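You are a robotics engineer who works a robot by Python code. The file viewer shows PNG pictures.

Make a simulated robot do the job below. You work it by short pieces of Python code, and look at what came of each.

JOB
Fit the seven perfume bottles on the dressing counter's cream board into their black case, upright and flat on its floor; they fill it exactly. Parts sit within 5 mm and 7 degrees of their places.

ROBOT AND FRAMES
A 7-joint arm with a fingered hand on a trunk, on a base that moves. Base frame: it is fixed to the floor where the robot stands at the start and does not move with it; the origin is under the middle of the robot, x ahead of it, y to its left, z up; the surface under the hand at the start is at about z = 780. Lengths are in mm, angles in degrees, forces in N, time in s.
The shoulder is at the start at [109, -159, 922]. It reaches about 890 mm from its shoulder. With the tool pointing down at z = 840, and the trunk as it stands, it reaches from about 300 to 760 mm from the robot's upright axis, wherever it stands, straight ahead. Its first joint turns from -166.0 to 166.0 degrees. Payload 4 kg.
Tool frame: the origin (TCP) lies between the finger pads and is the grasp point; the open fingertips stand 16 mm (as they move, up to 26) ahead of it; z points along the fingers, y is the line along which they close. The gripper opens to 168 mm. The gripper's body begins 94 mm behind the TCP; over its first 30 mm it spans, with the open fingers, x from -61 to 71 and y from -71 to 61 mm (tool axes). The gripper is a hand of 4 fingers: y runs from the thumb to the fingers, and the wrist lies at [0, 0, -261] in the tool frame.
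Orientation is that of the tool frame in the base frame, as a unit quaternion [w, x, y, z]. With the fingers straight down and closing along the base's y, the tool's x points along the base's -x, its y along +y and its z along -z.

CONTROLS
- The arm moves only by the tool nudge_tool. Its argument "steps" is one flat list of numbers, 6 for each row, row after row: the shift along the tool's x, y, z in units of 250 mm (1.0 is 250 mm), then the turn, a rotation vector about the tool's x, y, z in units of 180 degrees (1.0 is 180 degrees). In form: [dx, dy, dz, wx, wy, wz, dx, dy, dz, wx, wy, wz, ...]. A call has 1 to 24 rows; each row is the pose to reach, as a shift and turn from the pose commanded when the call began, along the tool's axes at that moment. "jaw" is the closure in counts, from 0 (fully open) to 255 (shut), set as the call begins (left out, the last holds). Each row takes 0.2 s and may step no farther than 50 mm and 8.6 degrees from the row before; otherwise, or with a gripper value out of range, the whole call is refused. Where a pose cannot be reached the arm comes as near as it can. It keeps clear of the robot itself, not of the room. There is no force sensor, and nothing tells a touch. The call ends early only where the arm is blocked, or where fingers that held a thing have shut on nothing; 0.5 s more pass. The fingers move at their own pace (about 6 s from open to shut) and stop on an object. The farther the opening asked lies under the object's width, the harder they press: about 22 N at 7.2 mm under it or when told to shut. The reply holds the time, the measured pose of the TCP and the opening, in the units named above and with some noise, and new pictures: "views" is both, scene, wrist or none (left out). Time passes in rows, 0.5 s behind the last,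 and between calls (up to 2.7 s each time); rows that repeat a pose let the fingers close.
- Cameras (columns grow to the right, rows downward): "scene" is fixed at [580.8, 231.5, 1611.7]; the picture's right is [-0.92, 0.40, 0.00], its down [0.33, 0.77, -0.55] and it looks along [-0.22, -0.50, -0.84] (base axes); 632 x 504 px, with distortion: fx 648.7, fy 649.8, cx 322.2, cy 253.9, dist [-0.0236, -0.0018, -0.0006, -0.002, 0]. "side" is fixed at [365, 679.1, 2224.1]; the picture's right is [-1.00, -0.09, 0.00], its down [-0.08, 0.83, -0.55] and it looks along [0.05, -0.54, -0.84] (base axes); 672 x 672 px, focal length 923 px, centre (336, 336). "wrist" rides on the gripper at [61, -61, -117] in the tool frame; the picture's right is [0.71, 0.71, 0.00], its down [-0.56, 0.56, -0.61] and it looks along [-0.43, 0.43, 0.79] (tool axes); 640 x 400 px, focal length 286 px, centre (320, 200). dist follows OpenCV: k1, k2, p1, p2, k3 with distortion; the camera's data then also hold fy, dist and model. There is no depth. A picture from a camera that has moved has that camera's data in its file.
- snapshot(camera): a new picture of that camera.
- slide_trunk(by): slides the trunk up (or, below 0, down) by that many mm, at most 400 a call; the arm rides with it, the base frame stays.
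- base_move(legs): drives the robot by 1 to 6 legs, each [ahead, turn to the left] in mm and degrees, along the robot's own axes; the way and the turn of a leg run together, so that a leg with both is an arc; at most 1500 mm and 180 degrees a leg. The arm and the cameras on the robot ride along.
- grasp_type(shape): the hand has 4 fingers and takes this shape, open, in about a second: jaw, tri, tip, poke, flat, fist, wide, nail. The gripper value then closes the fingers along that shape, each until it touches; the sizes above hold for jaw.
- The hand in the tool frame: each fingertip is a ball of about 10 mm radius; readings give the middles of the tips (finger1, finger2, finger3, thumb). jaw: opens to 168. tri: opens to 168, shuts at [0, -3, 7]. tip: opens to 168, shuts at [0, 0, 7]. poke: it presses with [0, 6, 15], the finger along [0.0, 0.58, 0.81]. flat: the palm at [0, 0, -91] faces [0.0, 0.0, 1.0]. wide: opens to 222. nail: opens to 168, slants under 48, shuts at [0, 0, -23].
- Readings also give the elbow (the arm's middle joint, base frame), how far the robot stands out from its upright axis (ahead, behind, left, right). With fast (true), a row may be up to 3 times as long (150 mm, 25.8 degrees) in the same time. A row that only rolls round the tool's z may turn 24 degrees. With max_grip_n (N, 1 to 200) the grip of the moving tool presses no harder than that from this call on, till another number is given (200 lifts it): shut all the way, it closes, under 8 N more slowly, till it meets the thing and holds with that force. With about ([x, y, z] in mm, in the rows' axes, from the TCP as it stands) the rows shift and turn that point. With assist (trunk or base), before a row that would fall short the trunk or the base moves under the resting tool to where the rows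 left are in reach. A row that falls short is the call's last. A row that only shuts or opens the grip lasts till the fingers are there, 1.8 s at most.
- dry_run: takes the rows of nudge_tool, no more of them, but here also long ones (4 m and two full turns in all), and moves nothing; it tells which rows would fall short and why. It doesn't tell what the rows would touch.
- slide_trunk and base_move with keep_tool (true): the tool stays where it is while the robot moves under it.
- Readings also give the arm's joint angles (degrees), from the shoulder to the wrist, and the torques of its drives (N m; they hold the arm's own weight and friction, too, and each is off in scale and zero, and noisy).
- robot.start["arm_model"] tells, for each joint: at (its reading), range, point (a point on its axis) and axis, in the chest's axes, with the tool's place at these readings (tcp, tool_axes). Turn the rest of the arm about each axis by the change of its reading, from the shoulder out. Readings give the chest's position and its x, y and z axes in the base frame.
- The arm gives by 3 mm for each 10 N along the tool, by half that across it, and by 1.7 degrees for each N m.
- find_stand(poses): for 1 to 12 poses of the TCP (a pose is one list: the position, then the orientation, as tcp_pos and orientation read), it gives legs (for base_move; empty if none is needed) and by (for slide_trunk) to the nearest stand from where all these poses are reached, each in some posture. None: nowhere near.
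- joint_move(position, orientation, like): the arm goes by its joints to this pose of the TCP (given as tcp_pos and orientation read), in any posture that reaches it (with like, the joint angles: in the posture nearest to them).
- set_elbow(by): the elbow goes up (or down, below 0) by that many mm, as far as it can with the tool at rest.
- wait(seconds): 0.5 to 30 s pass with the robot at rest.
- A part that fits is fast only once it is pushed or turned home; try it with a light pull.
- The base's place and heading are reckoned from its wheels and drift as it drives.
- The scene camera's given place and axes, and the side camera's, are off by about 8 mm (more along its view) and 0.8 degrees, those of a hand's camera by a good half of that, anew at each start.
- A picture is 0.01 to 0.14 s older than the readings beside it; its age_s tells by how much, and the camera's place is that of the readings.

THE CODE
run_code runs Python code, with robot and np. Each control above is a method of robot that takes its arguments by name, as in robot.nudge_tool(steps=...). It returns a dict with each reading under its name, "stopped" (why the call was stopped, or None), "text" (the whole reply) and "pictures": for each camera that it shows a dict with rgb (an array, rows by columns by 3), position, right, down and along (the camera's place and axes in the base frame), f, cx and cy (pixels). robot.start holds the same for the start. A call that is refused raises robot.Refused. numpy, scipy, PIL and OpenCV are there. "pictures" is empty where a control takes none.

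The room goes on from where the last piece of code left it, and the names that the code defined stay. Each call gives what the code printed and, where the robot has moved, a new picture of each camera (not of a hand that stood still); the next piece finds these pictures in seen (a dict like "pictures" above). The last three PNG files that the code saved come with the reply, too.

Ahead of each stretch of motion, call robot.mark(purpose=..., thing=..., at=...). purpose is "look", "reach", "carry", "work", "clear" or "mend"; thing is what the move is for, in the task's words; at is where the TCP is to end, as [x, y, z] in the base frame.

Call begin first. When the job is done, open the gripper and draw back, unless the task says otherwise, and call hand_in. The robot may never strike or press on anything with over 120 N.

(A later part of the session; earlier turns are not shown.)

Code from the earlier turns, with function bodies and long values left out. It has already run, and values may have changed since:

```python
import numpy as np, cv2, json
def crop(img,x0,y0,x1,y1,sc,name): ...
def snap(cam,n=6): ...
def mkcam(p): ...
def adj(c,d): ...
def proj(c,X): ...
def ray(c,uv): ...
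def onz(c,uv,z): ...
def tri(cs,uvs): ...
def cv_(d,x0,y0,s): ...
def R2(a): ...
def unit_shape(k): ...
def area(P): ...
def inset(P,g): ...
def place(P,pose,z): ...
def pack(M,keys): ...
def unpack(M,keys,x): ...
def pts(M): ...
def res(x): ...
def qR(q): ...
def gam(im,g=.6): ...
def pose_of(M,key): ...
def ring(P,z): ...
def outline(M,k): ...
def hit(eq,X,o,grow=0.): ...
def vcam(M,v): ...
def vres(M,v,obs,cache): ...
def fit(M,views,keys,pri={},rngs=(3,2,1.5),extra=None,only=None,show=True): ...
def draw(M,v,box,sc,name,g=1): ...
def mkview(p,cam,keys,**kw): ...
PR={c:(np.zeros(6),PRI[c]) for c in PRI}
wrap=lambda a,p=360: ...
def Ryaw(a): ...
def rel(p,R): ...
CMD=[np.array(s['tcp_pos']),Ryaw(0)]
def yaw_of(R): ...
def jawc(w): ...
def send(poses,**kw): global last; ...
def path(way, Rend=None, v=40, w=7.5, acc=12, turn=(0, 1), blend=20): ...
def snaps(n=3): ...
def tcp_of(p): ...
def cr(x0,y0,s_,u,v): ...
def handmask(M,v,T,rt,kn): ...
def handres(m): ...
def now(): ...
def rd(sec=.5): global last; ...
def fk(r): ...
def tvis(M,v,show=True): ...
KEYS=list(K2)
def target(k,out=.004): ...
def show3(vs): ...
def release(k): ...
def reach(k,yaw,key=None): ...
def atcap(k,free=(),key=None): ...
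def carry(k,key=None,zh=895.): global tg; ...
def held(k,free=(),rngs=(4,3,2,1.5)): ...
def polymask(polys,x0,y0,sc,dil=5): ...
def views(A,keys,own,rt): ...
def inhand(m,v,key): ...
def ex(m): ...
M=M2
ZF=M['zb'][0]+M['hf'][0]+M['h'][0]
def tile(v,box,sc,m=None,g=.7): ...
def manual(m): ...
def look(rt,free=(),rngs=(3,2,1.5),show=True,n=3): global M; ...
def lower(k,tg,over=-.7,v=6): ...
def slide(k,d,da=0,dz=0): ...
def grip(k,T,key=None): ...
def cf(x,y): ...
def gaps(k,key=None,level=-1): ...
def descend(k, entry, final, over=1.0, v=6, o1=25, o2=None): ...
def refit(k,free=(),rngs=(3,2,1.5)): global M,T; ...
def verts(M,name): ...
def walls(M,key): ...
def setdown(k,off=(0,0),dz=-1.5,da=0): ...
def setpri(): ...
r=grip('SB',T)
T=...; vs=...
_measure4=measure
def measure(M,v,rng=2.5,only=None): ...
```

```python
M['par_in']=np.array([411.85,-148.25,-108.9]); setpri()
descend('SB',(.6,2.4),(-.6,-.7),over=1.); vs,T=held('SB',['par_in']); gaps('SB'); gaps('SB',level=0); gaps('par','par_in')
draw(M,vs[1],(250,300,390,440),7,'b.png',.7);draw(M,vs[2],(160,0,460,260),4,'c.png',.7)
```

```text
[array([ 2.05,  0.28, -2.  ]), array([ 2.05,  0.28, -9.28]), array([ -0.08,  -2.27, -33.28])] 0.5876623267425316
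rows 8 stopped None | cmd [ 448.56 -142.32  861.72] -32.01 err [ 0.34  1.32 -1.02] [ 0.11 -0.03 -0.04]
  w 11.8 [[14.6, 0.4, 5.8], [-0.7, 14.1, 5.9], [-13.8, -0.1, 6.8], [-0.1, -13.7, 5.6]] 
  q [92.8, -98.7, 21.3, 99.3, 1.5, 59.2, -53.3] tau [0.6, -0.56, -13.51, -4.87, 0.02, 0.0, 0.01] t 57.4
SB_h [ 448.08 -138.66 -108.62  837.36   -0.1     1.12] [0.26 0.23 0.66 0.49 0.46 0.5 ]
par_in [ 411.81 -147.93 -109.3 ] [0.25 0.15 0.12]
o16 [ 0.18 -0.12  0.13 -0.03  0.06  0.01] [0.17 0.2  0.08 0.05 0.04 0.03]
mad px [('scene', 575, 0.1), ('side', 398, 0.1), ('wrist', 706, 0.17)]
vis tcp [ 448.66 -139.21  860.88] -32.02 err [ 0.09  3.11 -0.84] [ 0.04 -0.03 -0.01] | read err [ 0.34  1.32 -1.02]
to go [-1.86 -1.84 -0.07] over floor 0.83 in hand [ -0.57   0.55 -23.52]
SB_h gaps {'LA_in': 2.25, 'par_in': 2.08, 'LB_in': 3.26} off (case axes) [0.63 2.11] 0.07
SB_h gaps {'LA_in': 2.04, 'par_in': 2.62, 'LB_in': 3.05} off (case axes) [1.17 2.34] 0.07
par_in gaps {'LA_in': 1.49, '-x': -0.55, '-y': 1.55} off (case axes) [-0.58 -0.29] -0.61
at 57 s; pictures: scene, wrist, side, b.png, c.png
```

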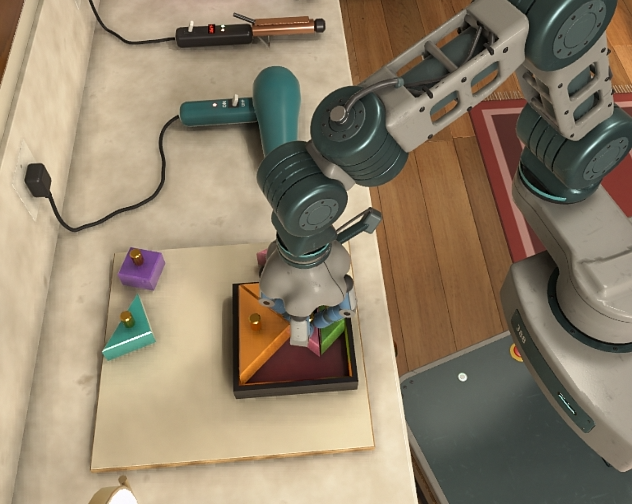

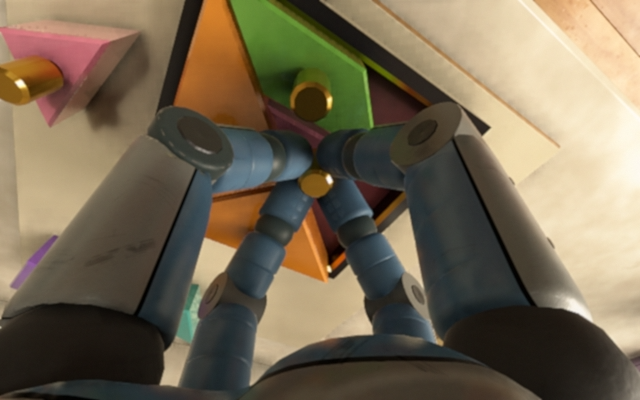

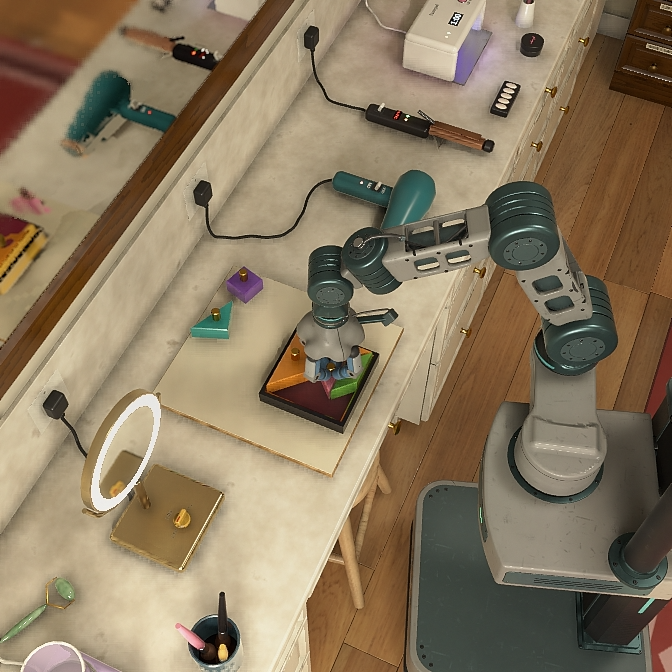

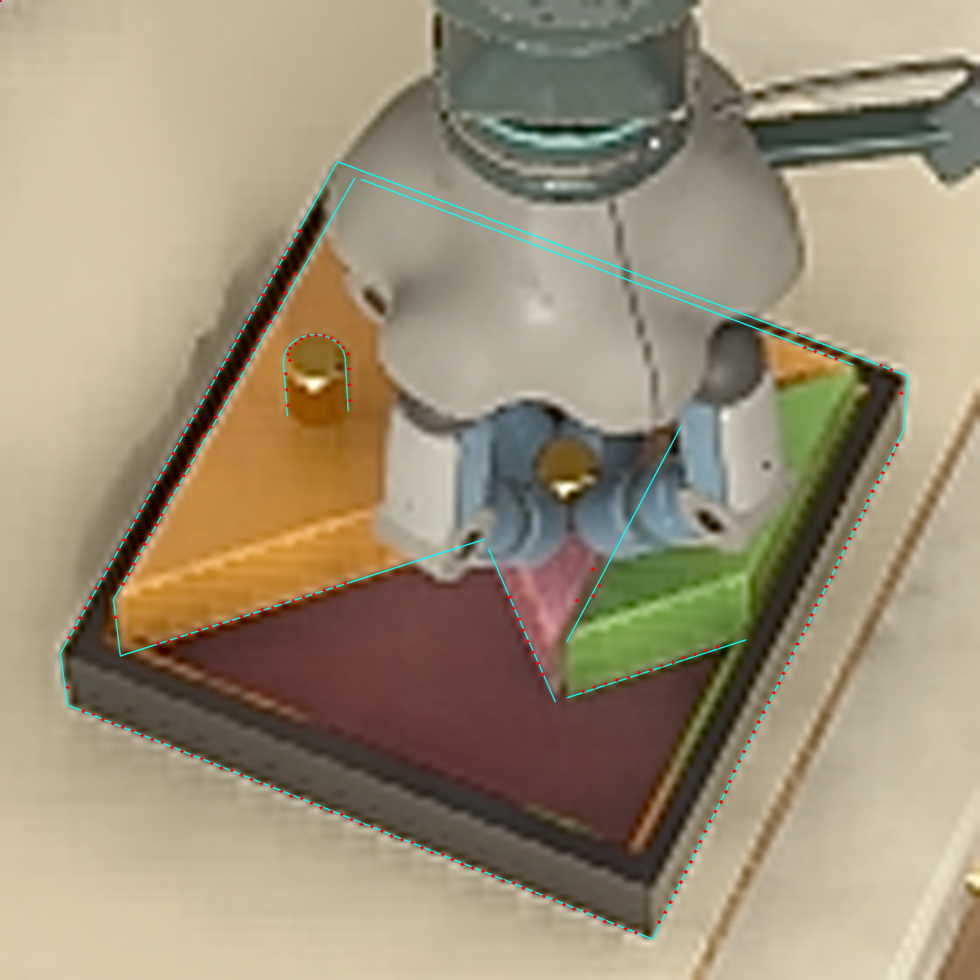

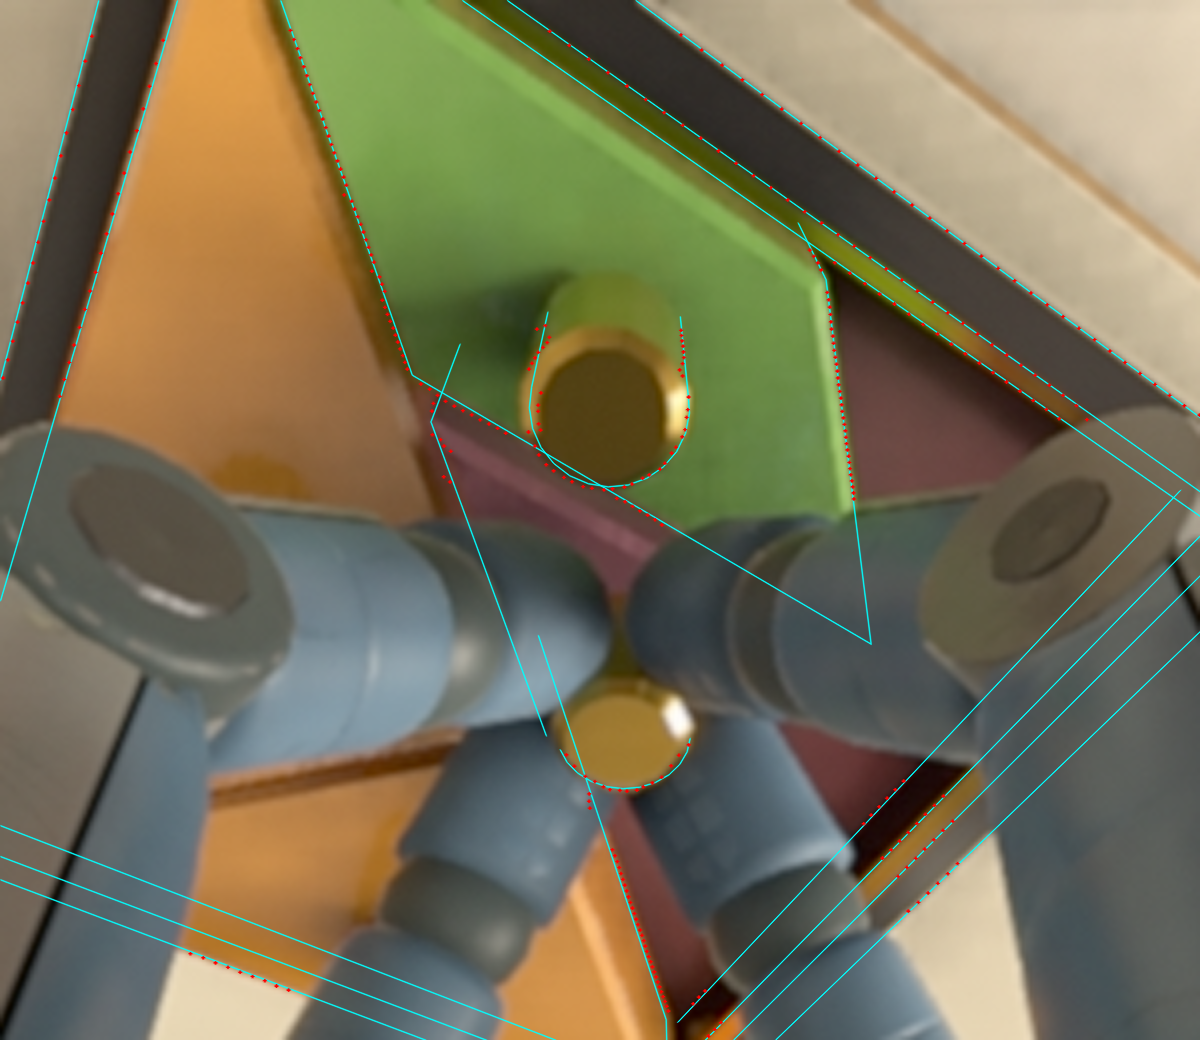

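```python
def setdown(k,off=(0,0),dz=-1.5,da=0):
    d=cf(*off); send(path([CMD[0]+np.r_[d*.95,dz*.1],CMD[0]+np.r_[d,dz]],Ryaw(yaw_of(CMD[1])+da),v=2,acc=2.5,blend=.5)); M[k+'_h']=M[k+'_h']+np.r_[d*.8,da,0,0,0]; M[k+'_h'][3]=ZF
    PR[k+'_h']=(M[k+'_h'].copy(),np.array([3,3,2,1.5,.7,.7]))
setdown('SB',(-1.9,-3.6),-1.0); vs,T=held('SB',['par_in']); gaps('SB'); gaps('SB',level=0); gaps('par','par_in')
```

```text
rows 4 stopped None | cmd [ 445.61 -145.12  860.72] -32.01 err [-2.11  0.72 -0.92] [ 0.08 -0.14 -0.04]
  w 11.8 [[14.6, 0.4, 5.8], [-0.7, 14.1, 5.9], [-13.8, -0.1, 6.8], [-0.1, -13.7, 5.6]] 
  q [93.4, -98.8, 20.8, 100.0, 1.4, 58.9, -53.8] tau [0.68, -0.3, -13.2, -4.78, 0.02, 0.07, -0.03] t 58.4
SB_h [ 444.39 -142.7  -108.28  836.92   -0.02    0.71] [0.35 0.32 1.23 0.55 0.56 0.53]
par_in [ 411.83 -148.07 -109.35] [0.25 0.15 0.12]
o17 [ 0.18 -0.24  1.03 -0.06  0.09  0.01] [0.19 0.21 0.08 0.06 0.05 0.04]
mad px [('scene', 567, 0.1), ('side', 399, 0.1), ('wrist', 630, 0.23)]
vis tcp [ 444.57 -143.32  860.77] -32.01 err [-1.04  1.8   0.05] [ 0.13 -0.07 -0.01] | read err [-2.11  0.72 -0.92]
to go [ 1.84  2.2  -0.42] over floor 0.39 in hand [ -0.19   0.62 -23.85]
SB_h gaps {'LA_in': 0.02, 'par_in': -0.22, 'LB_in': 4.59} off (case axes) [-1.38 -2.8 ] 0.42
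SB_h gaps {'LA_in': -0.14, 'par_in': 0.13, 'LB_in': 4.26} off (case axes) [-1.03 -2.67] 0.42
par_in gaps {'LA_in': 1.36, '-x': -0.53, '-y': 1.44} off (case axes) [-0.51 -0.42] -0.65
at 58 s; pictures: scene, wrist, side
```

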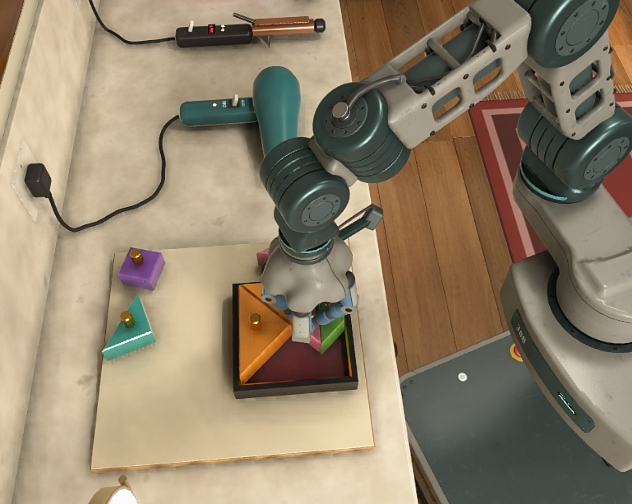

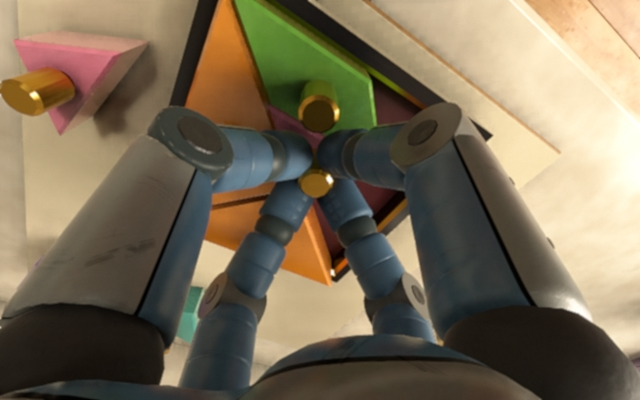

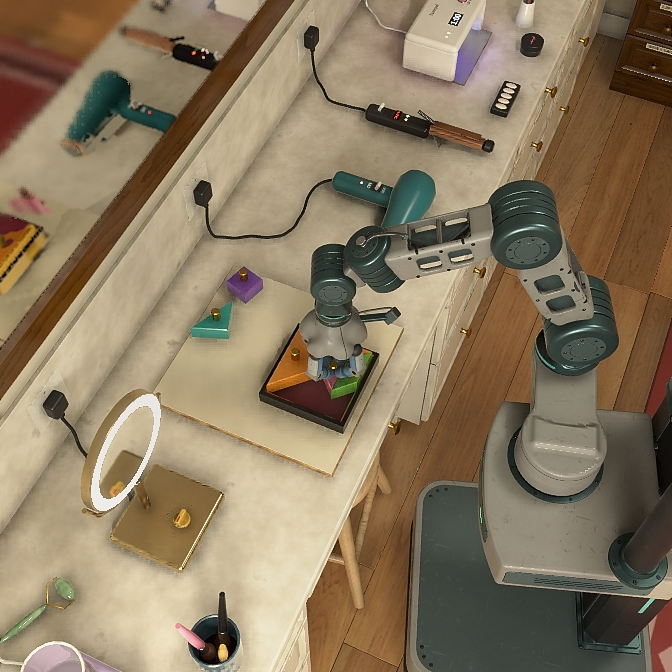

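```python
release('SB'); E=np.array([-.2,1.5,0]); reach('sq',27)
PR['SB_in']=(M['SB_in'].copy(),np.array([1.5,1.5,1.5]))
vs,T=atcap('sq',['LA_in','LB_in','par_in','SB_in']); gaps('par','par_in'); gaps('SB','SB_in'); show3(vs)
```

```text
rows 1 stopped None | cmd [ 445.61 -145.12  860.72] -32.01 err [-2.21  0.72 -0.62] [-0.03 -0.11 -0.04]
  w 27.8 [[22.7, -0.6, 6.3], [-0.6, 22.8, 6.5], [-22.9, -0.3, 7.2], [0.2, -22.8, 5.5]] 
  q [93.4, -98.8, 20.8, 100.0, 1.5, 59.0, -53.8] tau [-0.09, -0.12, -12.64, -4.93, 0.02, 0.04, 0.02] t 59.4
rows 18 stopped None | cmd [ 632.   -337.35  849.  ] 27.0 err [-0.9   1.35 -2.6 ] [-0.03  0.11  0.07]
  w 27.7 [[22.7, -0.6, 6.3], [-0.6, 22.8, 6.5], [-22.9, -0.3, 7.2], [0.2, -22.8, 5.5]] 
  q [62.5, -43.4, 53.9, 47.1, 3.2, 78.5, -139.4] tau [0.25, -0.52, -18.7, -5.19, 0.09, -0.03, -0.03] t 63.4
sq [ 632.   -335.86 -170.5 ] [0.17 0.17 0.37]
LA_in [ 453.08 -192.99  -18.65] [0.24 0.14 0.16]
LB_in [ 514.05 -164.19   71.07] [0.09 0.11 0.1 ]
par_in [ 411.6  -148.4  -109.06] [0.17 0.19 0.23]
SB_in [ 443.83 -142.61 -108.61] [0.2  0.36 0.66]
o18 [-1.08  0.67 -0.22  0.05 -0.    0.14] [0.29 0.29 0.25 0.07 0.07 0.04]
mad px [('scene', 767, 0.09), ('side', 517, 0.1), ('wrist', 225, 0.12)]
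vis tcp [ 631.86 -335.25  847.55] 27.07 err [-0.13  2.11 -1.45] [-0.06  0.1   0.07] | read err [-0.9   1.35 -2.6 ]
cap - tcp [ 0.14 -0.61]
LA_in off place [-0.4   0.02  0.05]
LB_in off place [ 0.46 -0.89 -0.23]
par_in off place [-0.85 -0.56 -0.36]
SB_in off place [-2.4  -2.11  0.09]
par_in gaps {'LA_in': 1.27, 'SB_in': 0.12, '-x': -0.39, '-y': 0.96} off (case axes) [-0.63 -0.8 ] -0.36
SB_in gaps {'LA_in': 0.48, 'par_in': 0.12, 'LB_in': 4.75} off (case axes) [-1.6  -2.76] 0.09
at 63 s; pictures: scene, wrist, side, a.png, c.png
```

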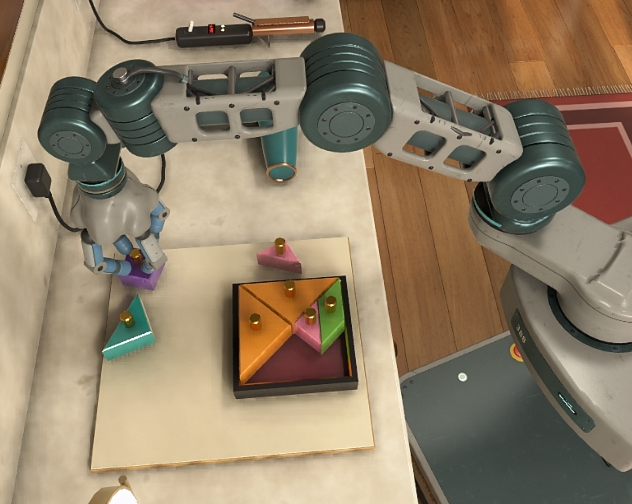

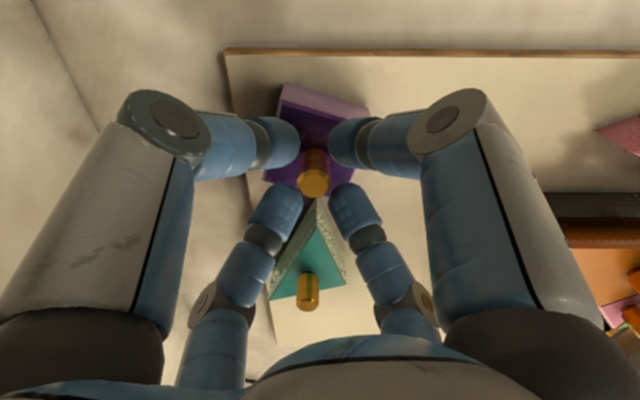

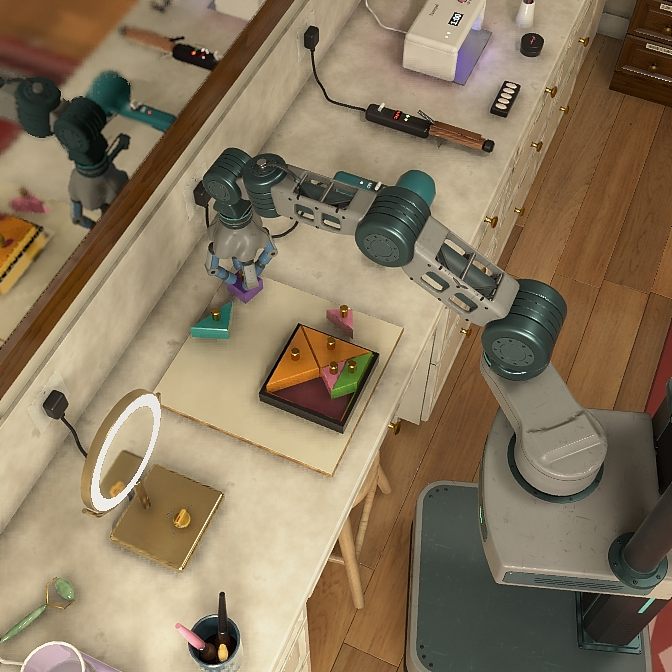

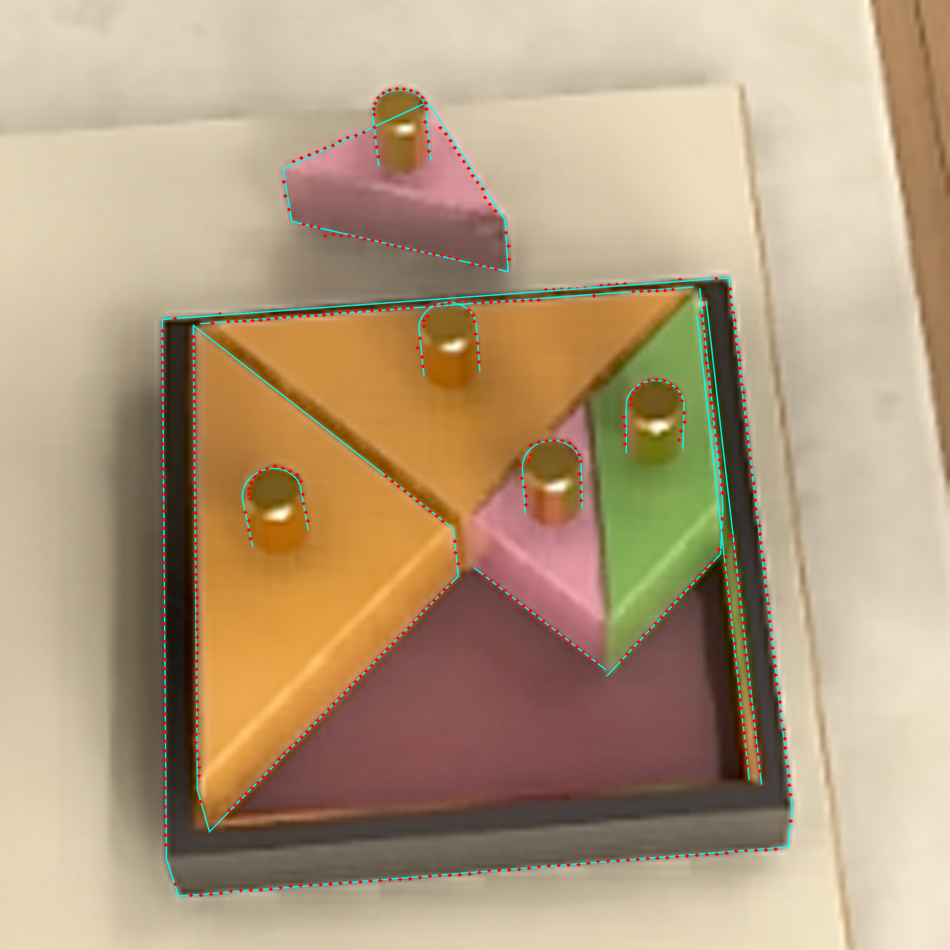

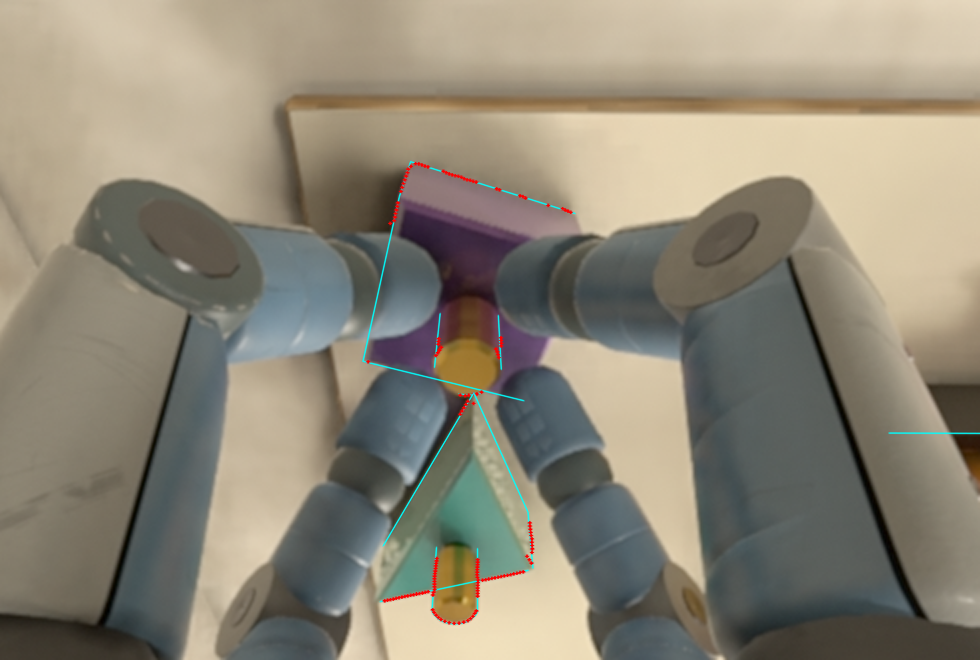

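```python
setpri(); M['sq'][2]=-171.
r=grip('sq',T)
if 9<r['gripper_width']<16:
    EP=np.array([-1.5,1.5])-cf(-.6,-.2); carry('sq'); vs,T=held('sq'); gaps('sq')
    draw(M,vs[0],(220,240,390,410),6,'a.png',.7);draw(M,vs[2],(160,0,460,260),4,'c.png',.7)
```

```text
rows 1 stopped None | cmd [ 632.   -337.35  849.  ] 27.0 err [-1.    1.15 -2.9 ] [-0.03  0.11  0.07]
  w 10.3 [[15.1, 0.1, 6.8], [-0.2, 14.9, 6.8], [-13.7, -0.2, 7.6], [0.2, -14.2, 7.7]] 
  q [62.6, -43.4, 53.9, 47.1, 3.2, 78.5, -139.4] tau [0.32, -0.25, -19.08, -5.41, 0.05, 0.01, 0.01] t 64.8
rows 18 stopped None | cmd [ 480.95 -115.92  895.  ] -0.7 err [-1.65  1.62 -0.9 ] [0.   0.   0.12]
  w 10.9 [[14.0, -0.3, 5.9], [-0.3, 14.1, 6.2], [-13.7, -0.2, 7.6], [-0.1, -14.7, 6.1]] 
  q [61.0, -66.6, 5.0, 113.6, 0.3, 60.8, -84.1] tau [0.59, -0.35, -10.15, -5.06, 0.03, 0.02, 0.0] t 69.0
now [ 479.69 -113.16  895.26] -0.56 err [-1.25  2.75  0.26] [-0.08  0.15  0.13]
sq_h [ 480.7  -113.51 -195.94  871.63   -0.29    1.04] [0.18 0.17 0.27 0.26 0.43 0.39]
o19 [-0.87  1.02 -0.56  0.05  0.02 -0.07] [0.2  0.22 0.16 0.07 0.04 0.03]
mad px [('scene', 412, 0.1), ('side', 304, 0.09), ('wrist', 579, 0.22)]
vis tcp [ 480.53 -113.52  896.26] -0.49 err [-0.41  2.4   1.26] [-0.14  0.17  0.2 ] | read err [-1.65  1.62 -0.9 ]
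to go [-0.62 -0.91 -2.76] over floor 35.1 in hand [  0.17   0.01 -24.63]
sq_h gaps {'LA_in': 3.59, 'par_in': 2.69, 'LB_in': 1.94, 'SB_in': 3.95, '+y': 0.21} off (case axes) [-0.17  0.74] 2.76
at 69 s; pictures: scene, wrist, side, a.png, c.png
```

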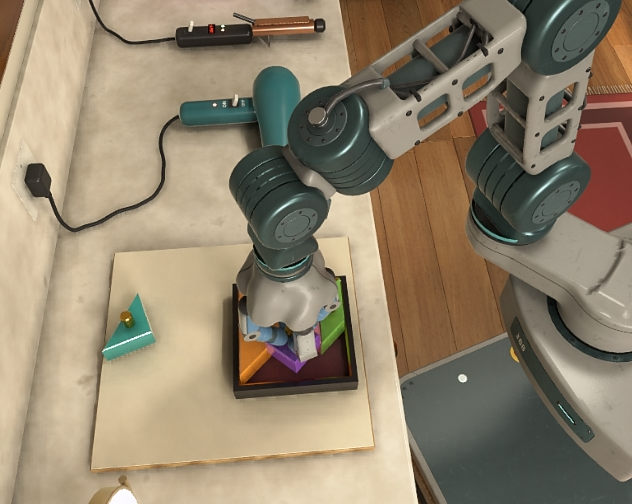

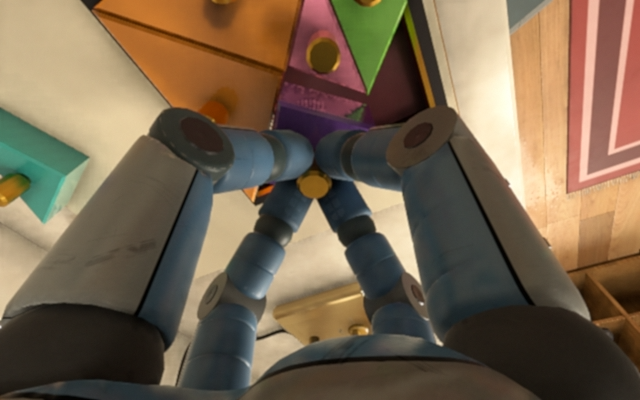

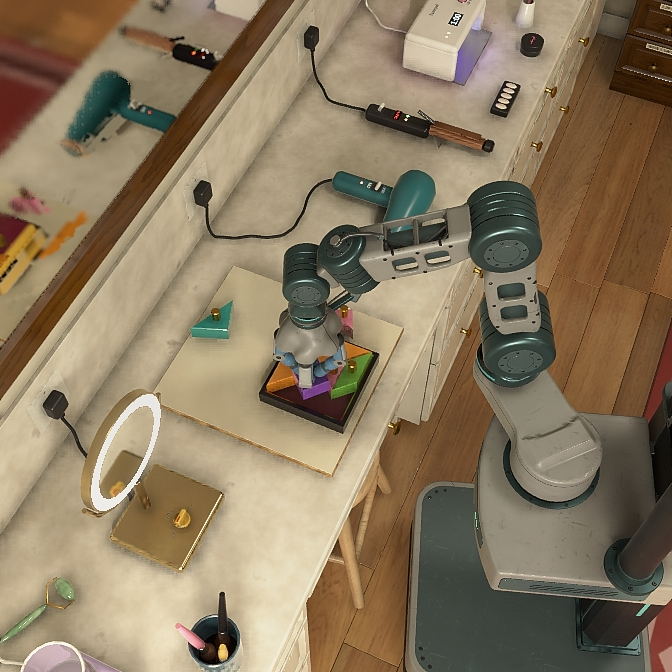

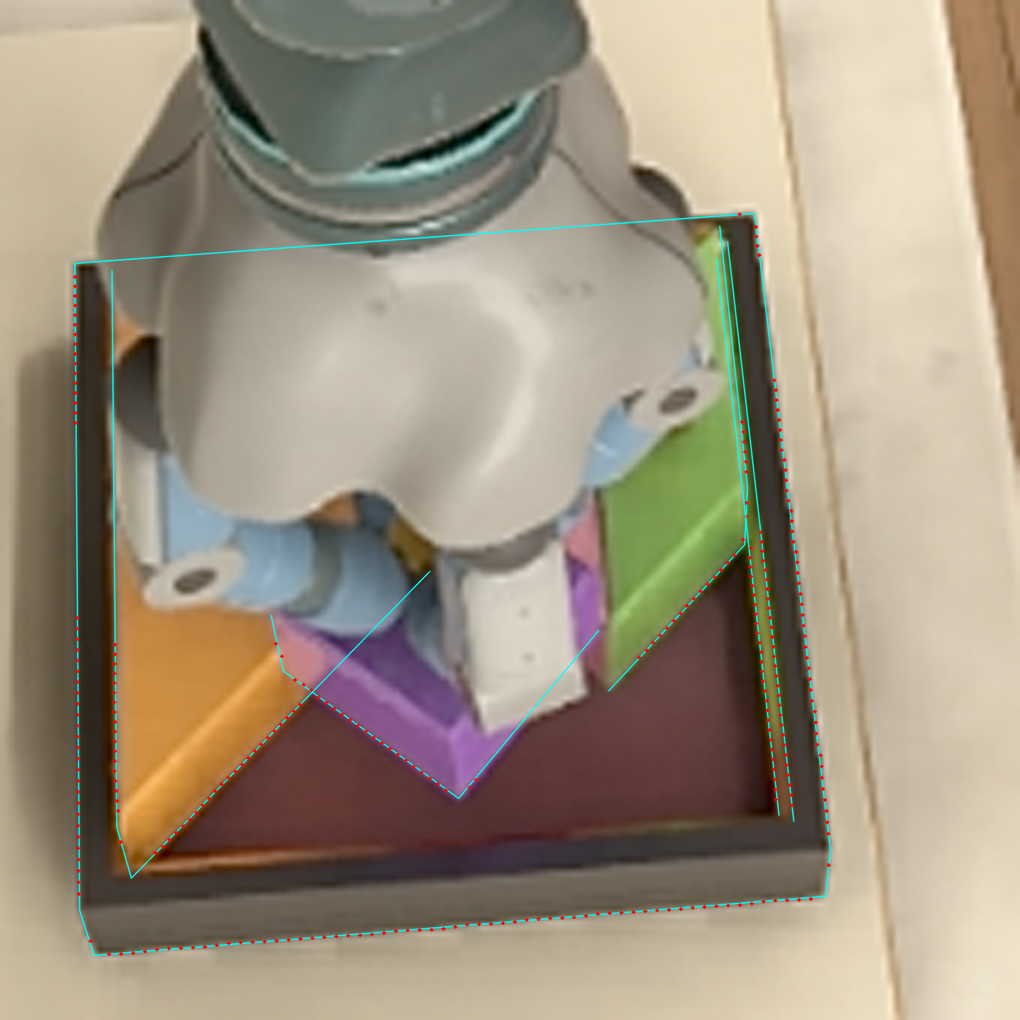

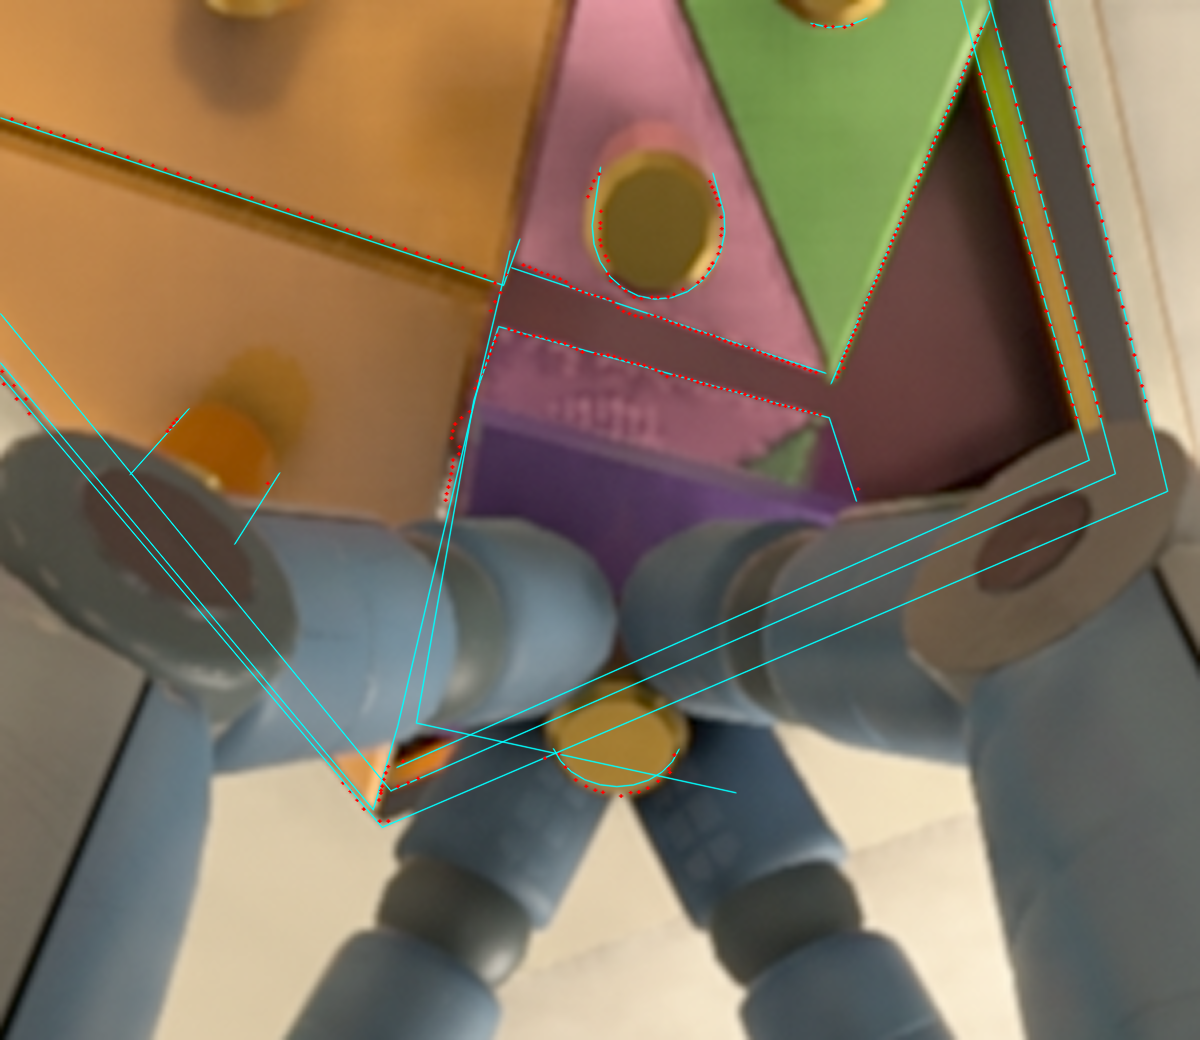

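```python
descend('sq',(-.3,0.),(-.1,-1.0),over=.6); vs,T=held('sq'); gaps('sq'); gaps('sq',level=0)
draw(M,vs[0],(220,240,390,410),5,'a.png',.7);draw(M,vs[2],(160,0,460,260),3,'c.png',.7)
```

```text
[array([-0.47, -0.69, -2.  ]), array([ -0.47,  -0.69, -10.1 ]), array([ -0.6,  -1.7, -34.5])] -2.7589693816113083
rows 9 stopped None | cmd [ 480.34 -117.62  860.5 ] -3.46 err [-1.94  3.52 -2.2 ] [ 0.    0.11 -0.1 ]
  w 10.8 [[14.0, -0.3, 5.9], [-0.3, 14.1, 6.2], [-13.7, -0.2, 7.6], [0.1, -14.2, 7.4]] 
  q [61.2, -66.5, 8.3, 117.3, 0.1, 53.9, -81.2] tau [0.38, -0.04, -10.26, -4.7, 0.04, 0.04, 0.02] t 71.3
sq_h [ 479.22 -114.18 -198.52  836.73   -0.3     0.52] [0.22 0.19 0.74 0.39 0.49 0.43]
o20 [-0.38  0.5   0.32 -0.   -0.01 -0.09] [0.14 0.14 0.11 0.05 0.04 0.03]
mad px [('scene', 425, 0.09), ('side', 280, 0.09), ('wrist', 518, 0.2)]
vis tcp [ 479.17 -114.29  859.86] -3.44 err [-1.17  3.33 -0.65] [-0.    0.09  0.02] | read err [-1.94  3.52 -2.2 ]
to go [ 0.85 -0.24 -0.18] over floor 0.2 in hand [  0.06   0.1  -23.12]
sq_h gaps {'LA_in': 1.83, 'par_in': 2.39, 'LB_in': 2.93, 'SB_in': 3.59, '+y': 1.2} off (case axes) [-1.09 -0.29] 0.18
sq_h gaps {'LA_in': 1.85, 'par_in': 2.71, 'LB_in': 2.95, 'SB_in': 3.9, '+y': 0.97} off (case axes) [-0.88 -0.05] 0.18
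at 71 s; pictures: scene, wrist, side, a.png, c.png
```

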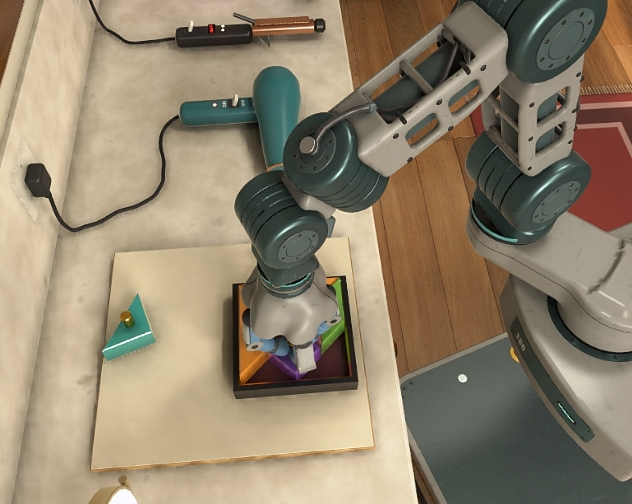

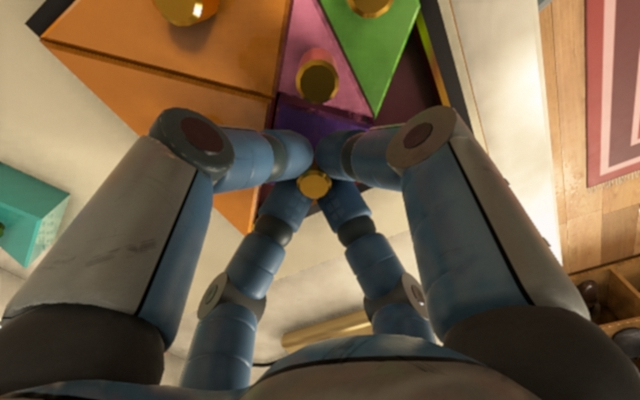

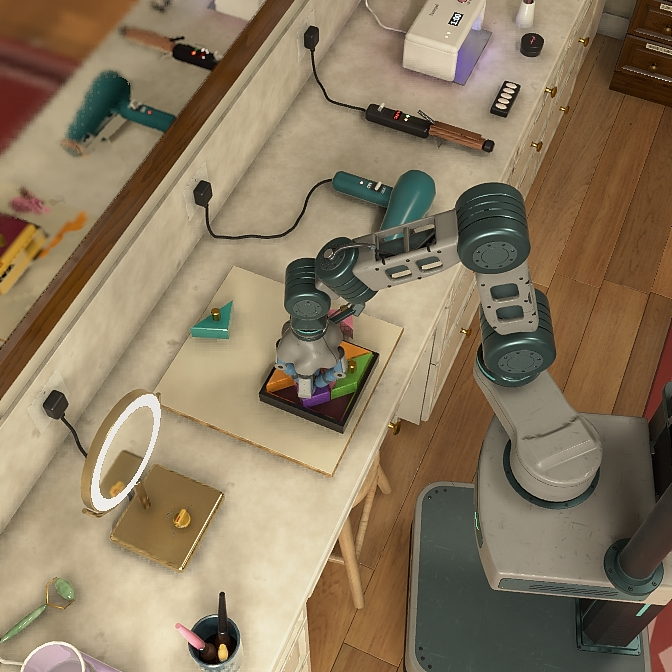

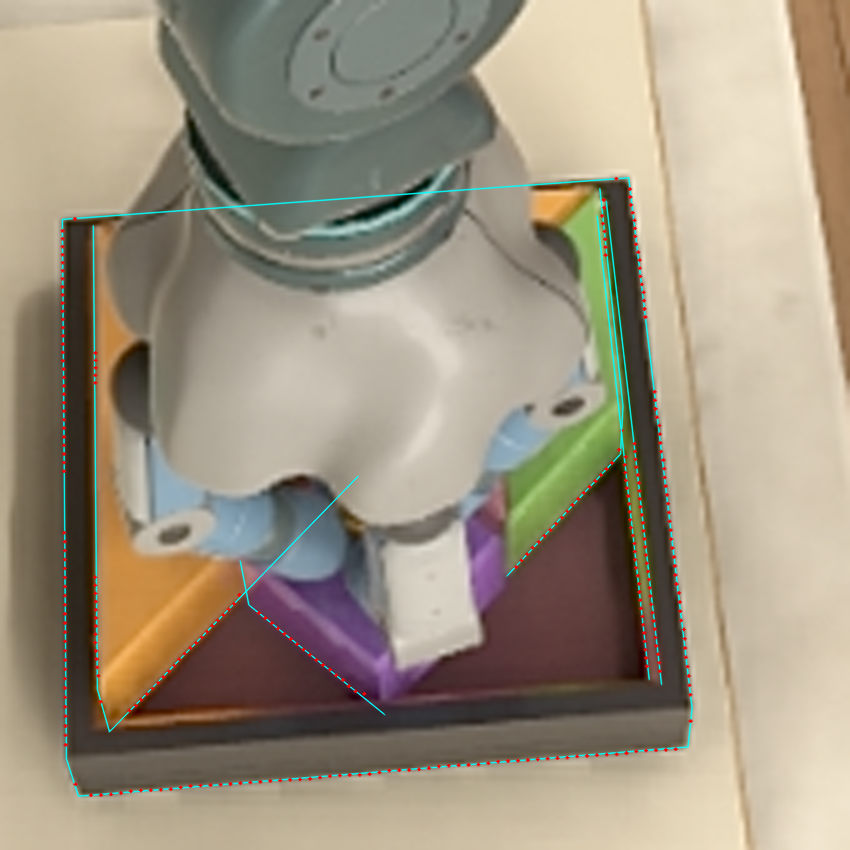

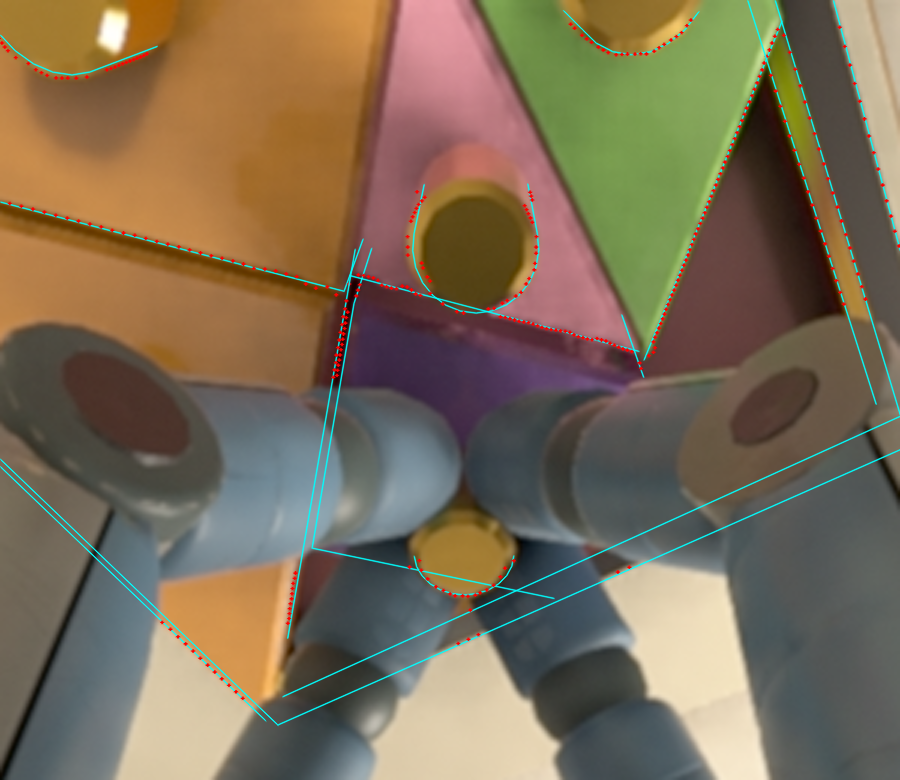

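```python
setdown('sq',(1.1,-1.9),-.3); vs,T=held('sq'); gaps('sq')
release('sq'); E=np.array([-.8,1.8,0]); reach('SA',-45)
PR['sq_in']=(M['sq_in'].copy(),np.array([1.5,1.5,1.5]))
vs,T=atcap('SA',['LB_in','par_in','SB_in','sq_in']); gaps('sq','sq_in'); gaps('SB','SB_in'); show3(vs)
```

```text
rows 2 stopped None | cmd [ 480.78 -119.77  860.2 ] -3.46 err [-0.88  2.67 -1.6 ] [ 0.12  0.23 -0.1 ]
  w 10.9 [[14.0, -0.3, 5.9], [-0.3, 14.1, 6.2], [-13.7, -0.2, 7.6], [0.9, -13.6, 5.6]] 
  q [61.3, -66.1, 8.5, 117.0, -0.1, 54.0, -81.6] tau [1.6, 0.97, -9.2, -4.49, 0.43, -0.09, 0.04] t 72.2
sq_h [ 479.76 -115.6  -198.85  836.98    0.2     0.76] [0.2  0.19 0.93 0.38 0.49 0.41]
o21 [-0.33  0.6   0.25 -0.09 -0.03 -0.15] [0.14 0.14 0.1  0.05 0.04 0.03]
mad px [('scene', 422, 0.1), ('side', 282, 0.09), ('wrist', 488, 0.2)]
vis tcp [ 479.84 -116.2   860.14] -3.28 err [-0.94  3.57 -0.06] [0.07 0.17 0.17] | read err [-0.88  2.67 -1.6 ]
to go [0.32 1.18 0.15] over floor 0.44 in hand [ -0.08   0.6  -23.17]
sq_h gaps {'LA_in': 0.76, 'par_in': 2.39, 'LB_in': 1.85, 'SB_in': 3.37, '+y': 2.17} off (case axes) [-0.33 -1.25] -0.15
rows 1 stopped None | cmd [ 480.78 -119.77  860.2 ] -3.46 err [ 0.52  0.87 -2.9 ] [ 0.    0.11 -0.21]
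  w 28.7 [[22.7, 0.0, 5.8], [-1.0, 24.1, 5.1], [-22.6, -0.3, 7.4], [-0.1, -23.3, 5.9]] 
  q [61.3, -66.1, 8.6, 117.0, 0.0, 53.9, -81.7] tau [0.07, -0.11, -10.29, -4.78, 0.05, 0.04, 0.02] t 73.3
rows 15 stopped None | cmd [ 437.93 -273.23  849.  ] -45.0 err [-0.83 -0.07 -3.9 ] [ 0.21 -0.09  0.08]
  w 28.1 [[22.7, 0.0, 5.8], [0.2, 22.7, 7.4], [-22.6, -0.3, 7.4], [-0.1, -23.3, 5.9]] 
  q [72.4, -55.0, 11.8, 115.6, 0.7, 52.2, -63.0] tau [0.18, 0.07, -10.47, -4.8, 0.04, 0.0, -0.03] t 76.7
SA [ 436.83 -272.18  141.11] [0.2  0.24 0.59]
LB_in [ 513.99 -164.28   71.08] [0.1  0.17 0.11]
par_in [ 411.46 -148.65 -108.84] [0.1  0.17 0.1 ]
SB_in [ 443.76 -142.3  -108.95] [0.16 0.19 0.33]
sq_in [ 479.45 -114.44 -198.69] [0.12 0.12 0.36]
o22 [-0.11 -1.33 -0.58 -0.22 -0.22 -0.18] [0.21 0.26 0.18 0.05 0.05 0.06]
mad px [('scene', 724, 0.12), ('side', 498, 0.11), ('wrist', 396, 0.17)]
vis tcp [ 436.5  -271.75  847.19] -44.95 err [-1.43  1.48 -1.81] [-0.02 -0.18  0.05] | read err [-0.83 -0.07 -3.9 ]
cap - tcp [ 0.34 -0.43]
LB_in off place [ 0.4  -0.98 -0.22]
par_in off place [-0.99 -0.81 -0.14]
SB_in off place [-2.47 -1.8  -0.25]
sq_in off place [ -0.63  -0.02 -89.99]
sq_in gaps {'LA_in': 1.59, 'par_in': 3.19, 'LB_in': 2.74, 'SB_in': 3.79, '+y': 1.14} off (case axes) [-0.59 -0.22] 0.01
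SB_in gaps {'sq_in': 3.79, 'LA_in': 0.72, 'par_in': 0.27, 'LB_in': 4.67} off (case axes) [-1.76 -2.5 ] -0.25
at 77 s; pictures: scene, wrist, side, a.png, c.png
```

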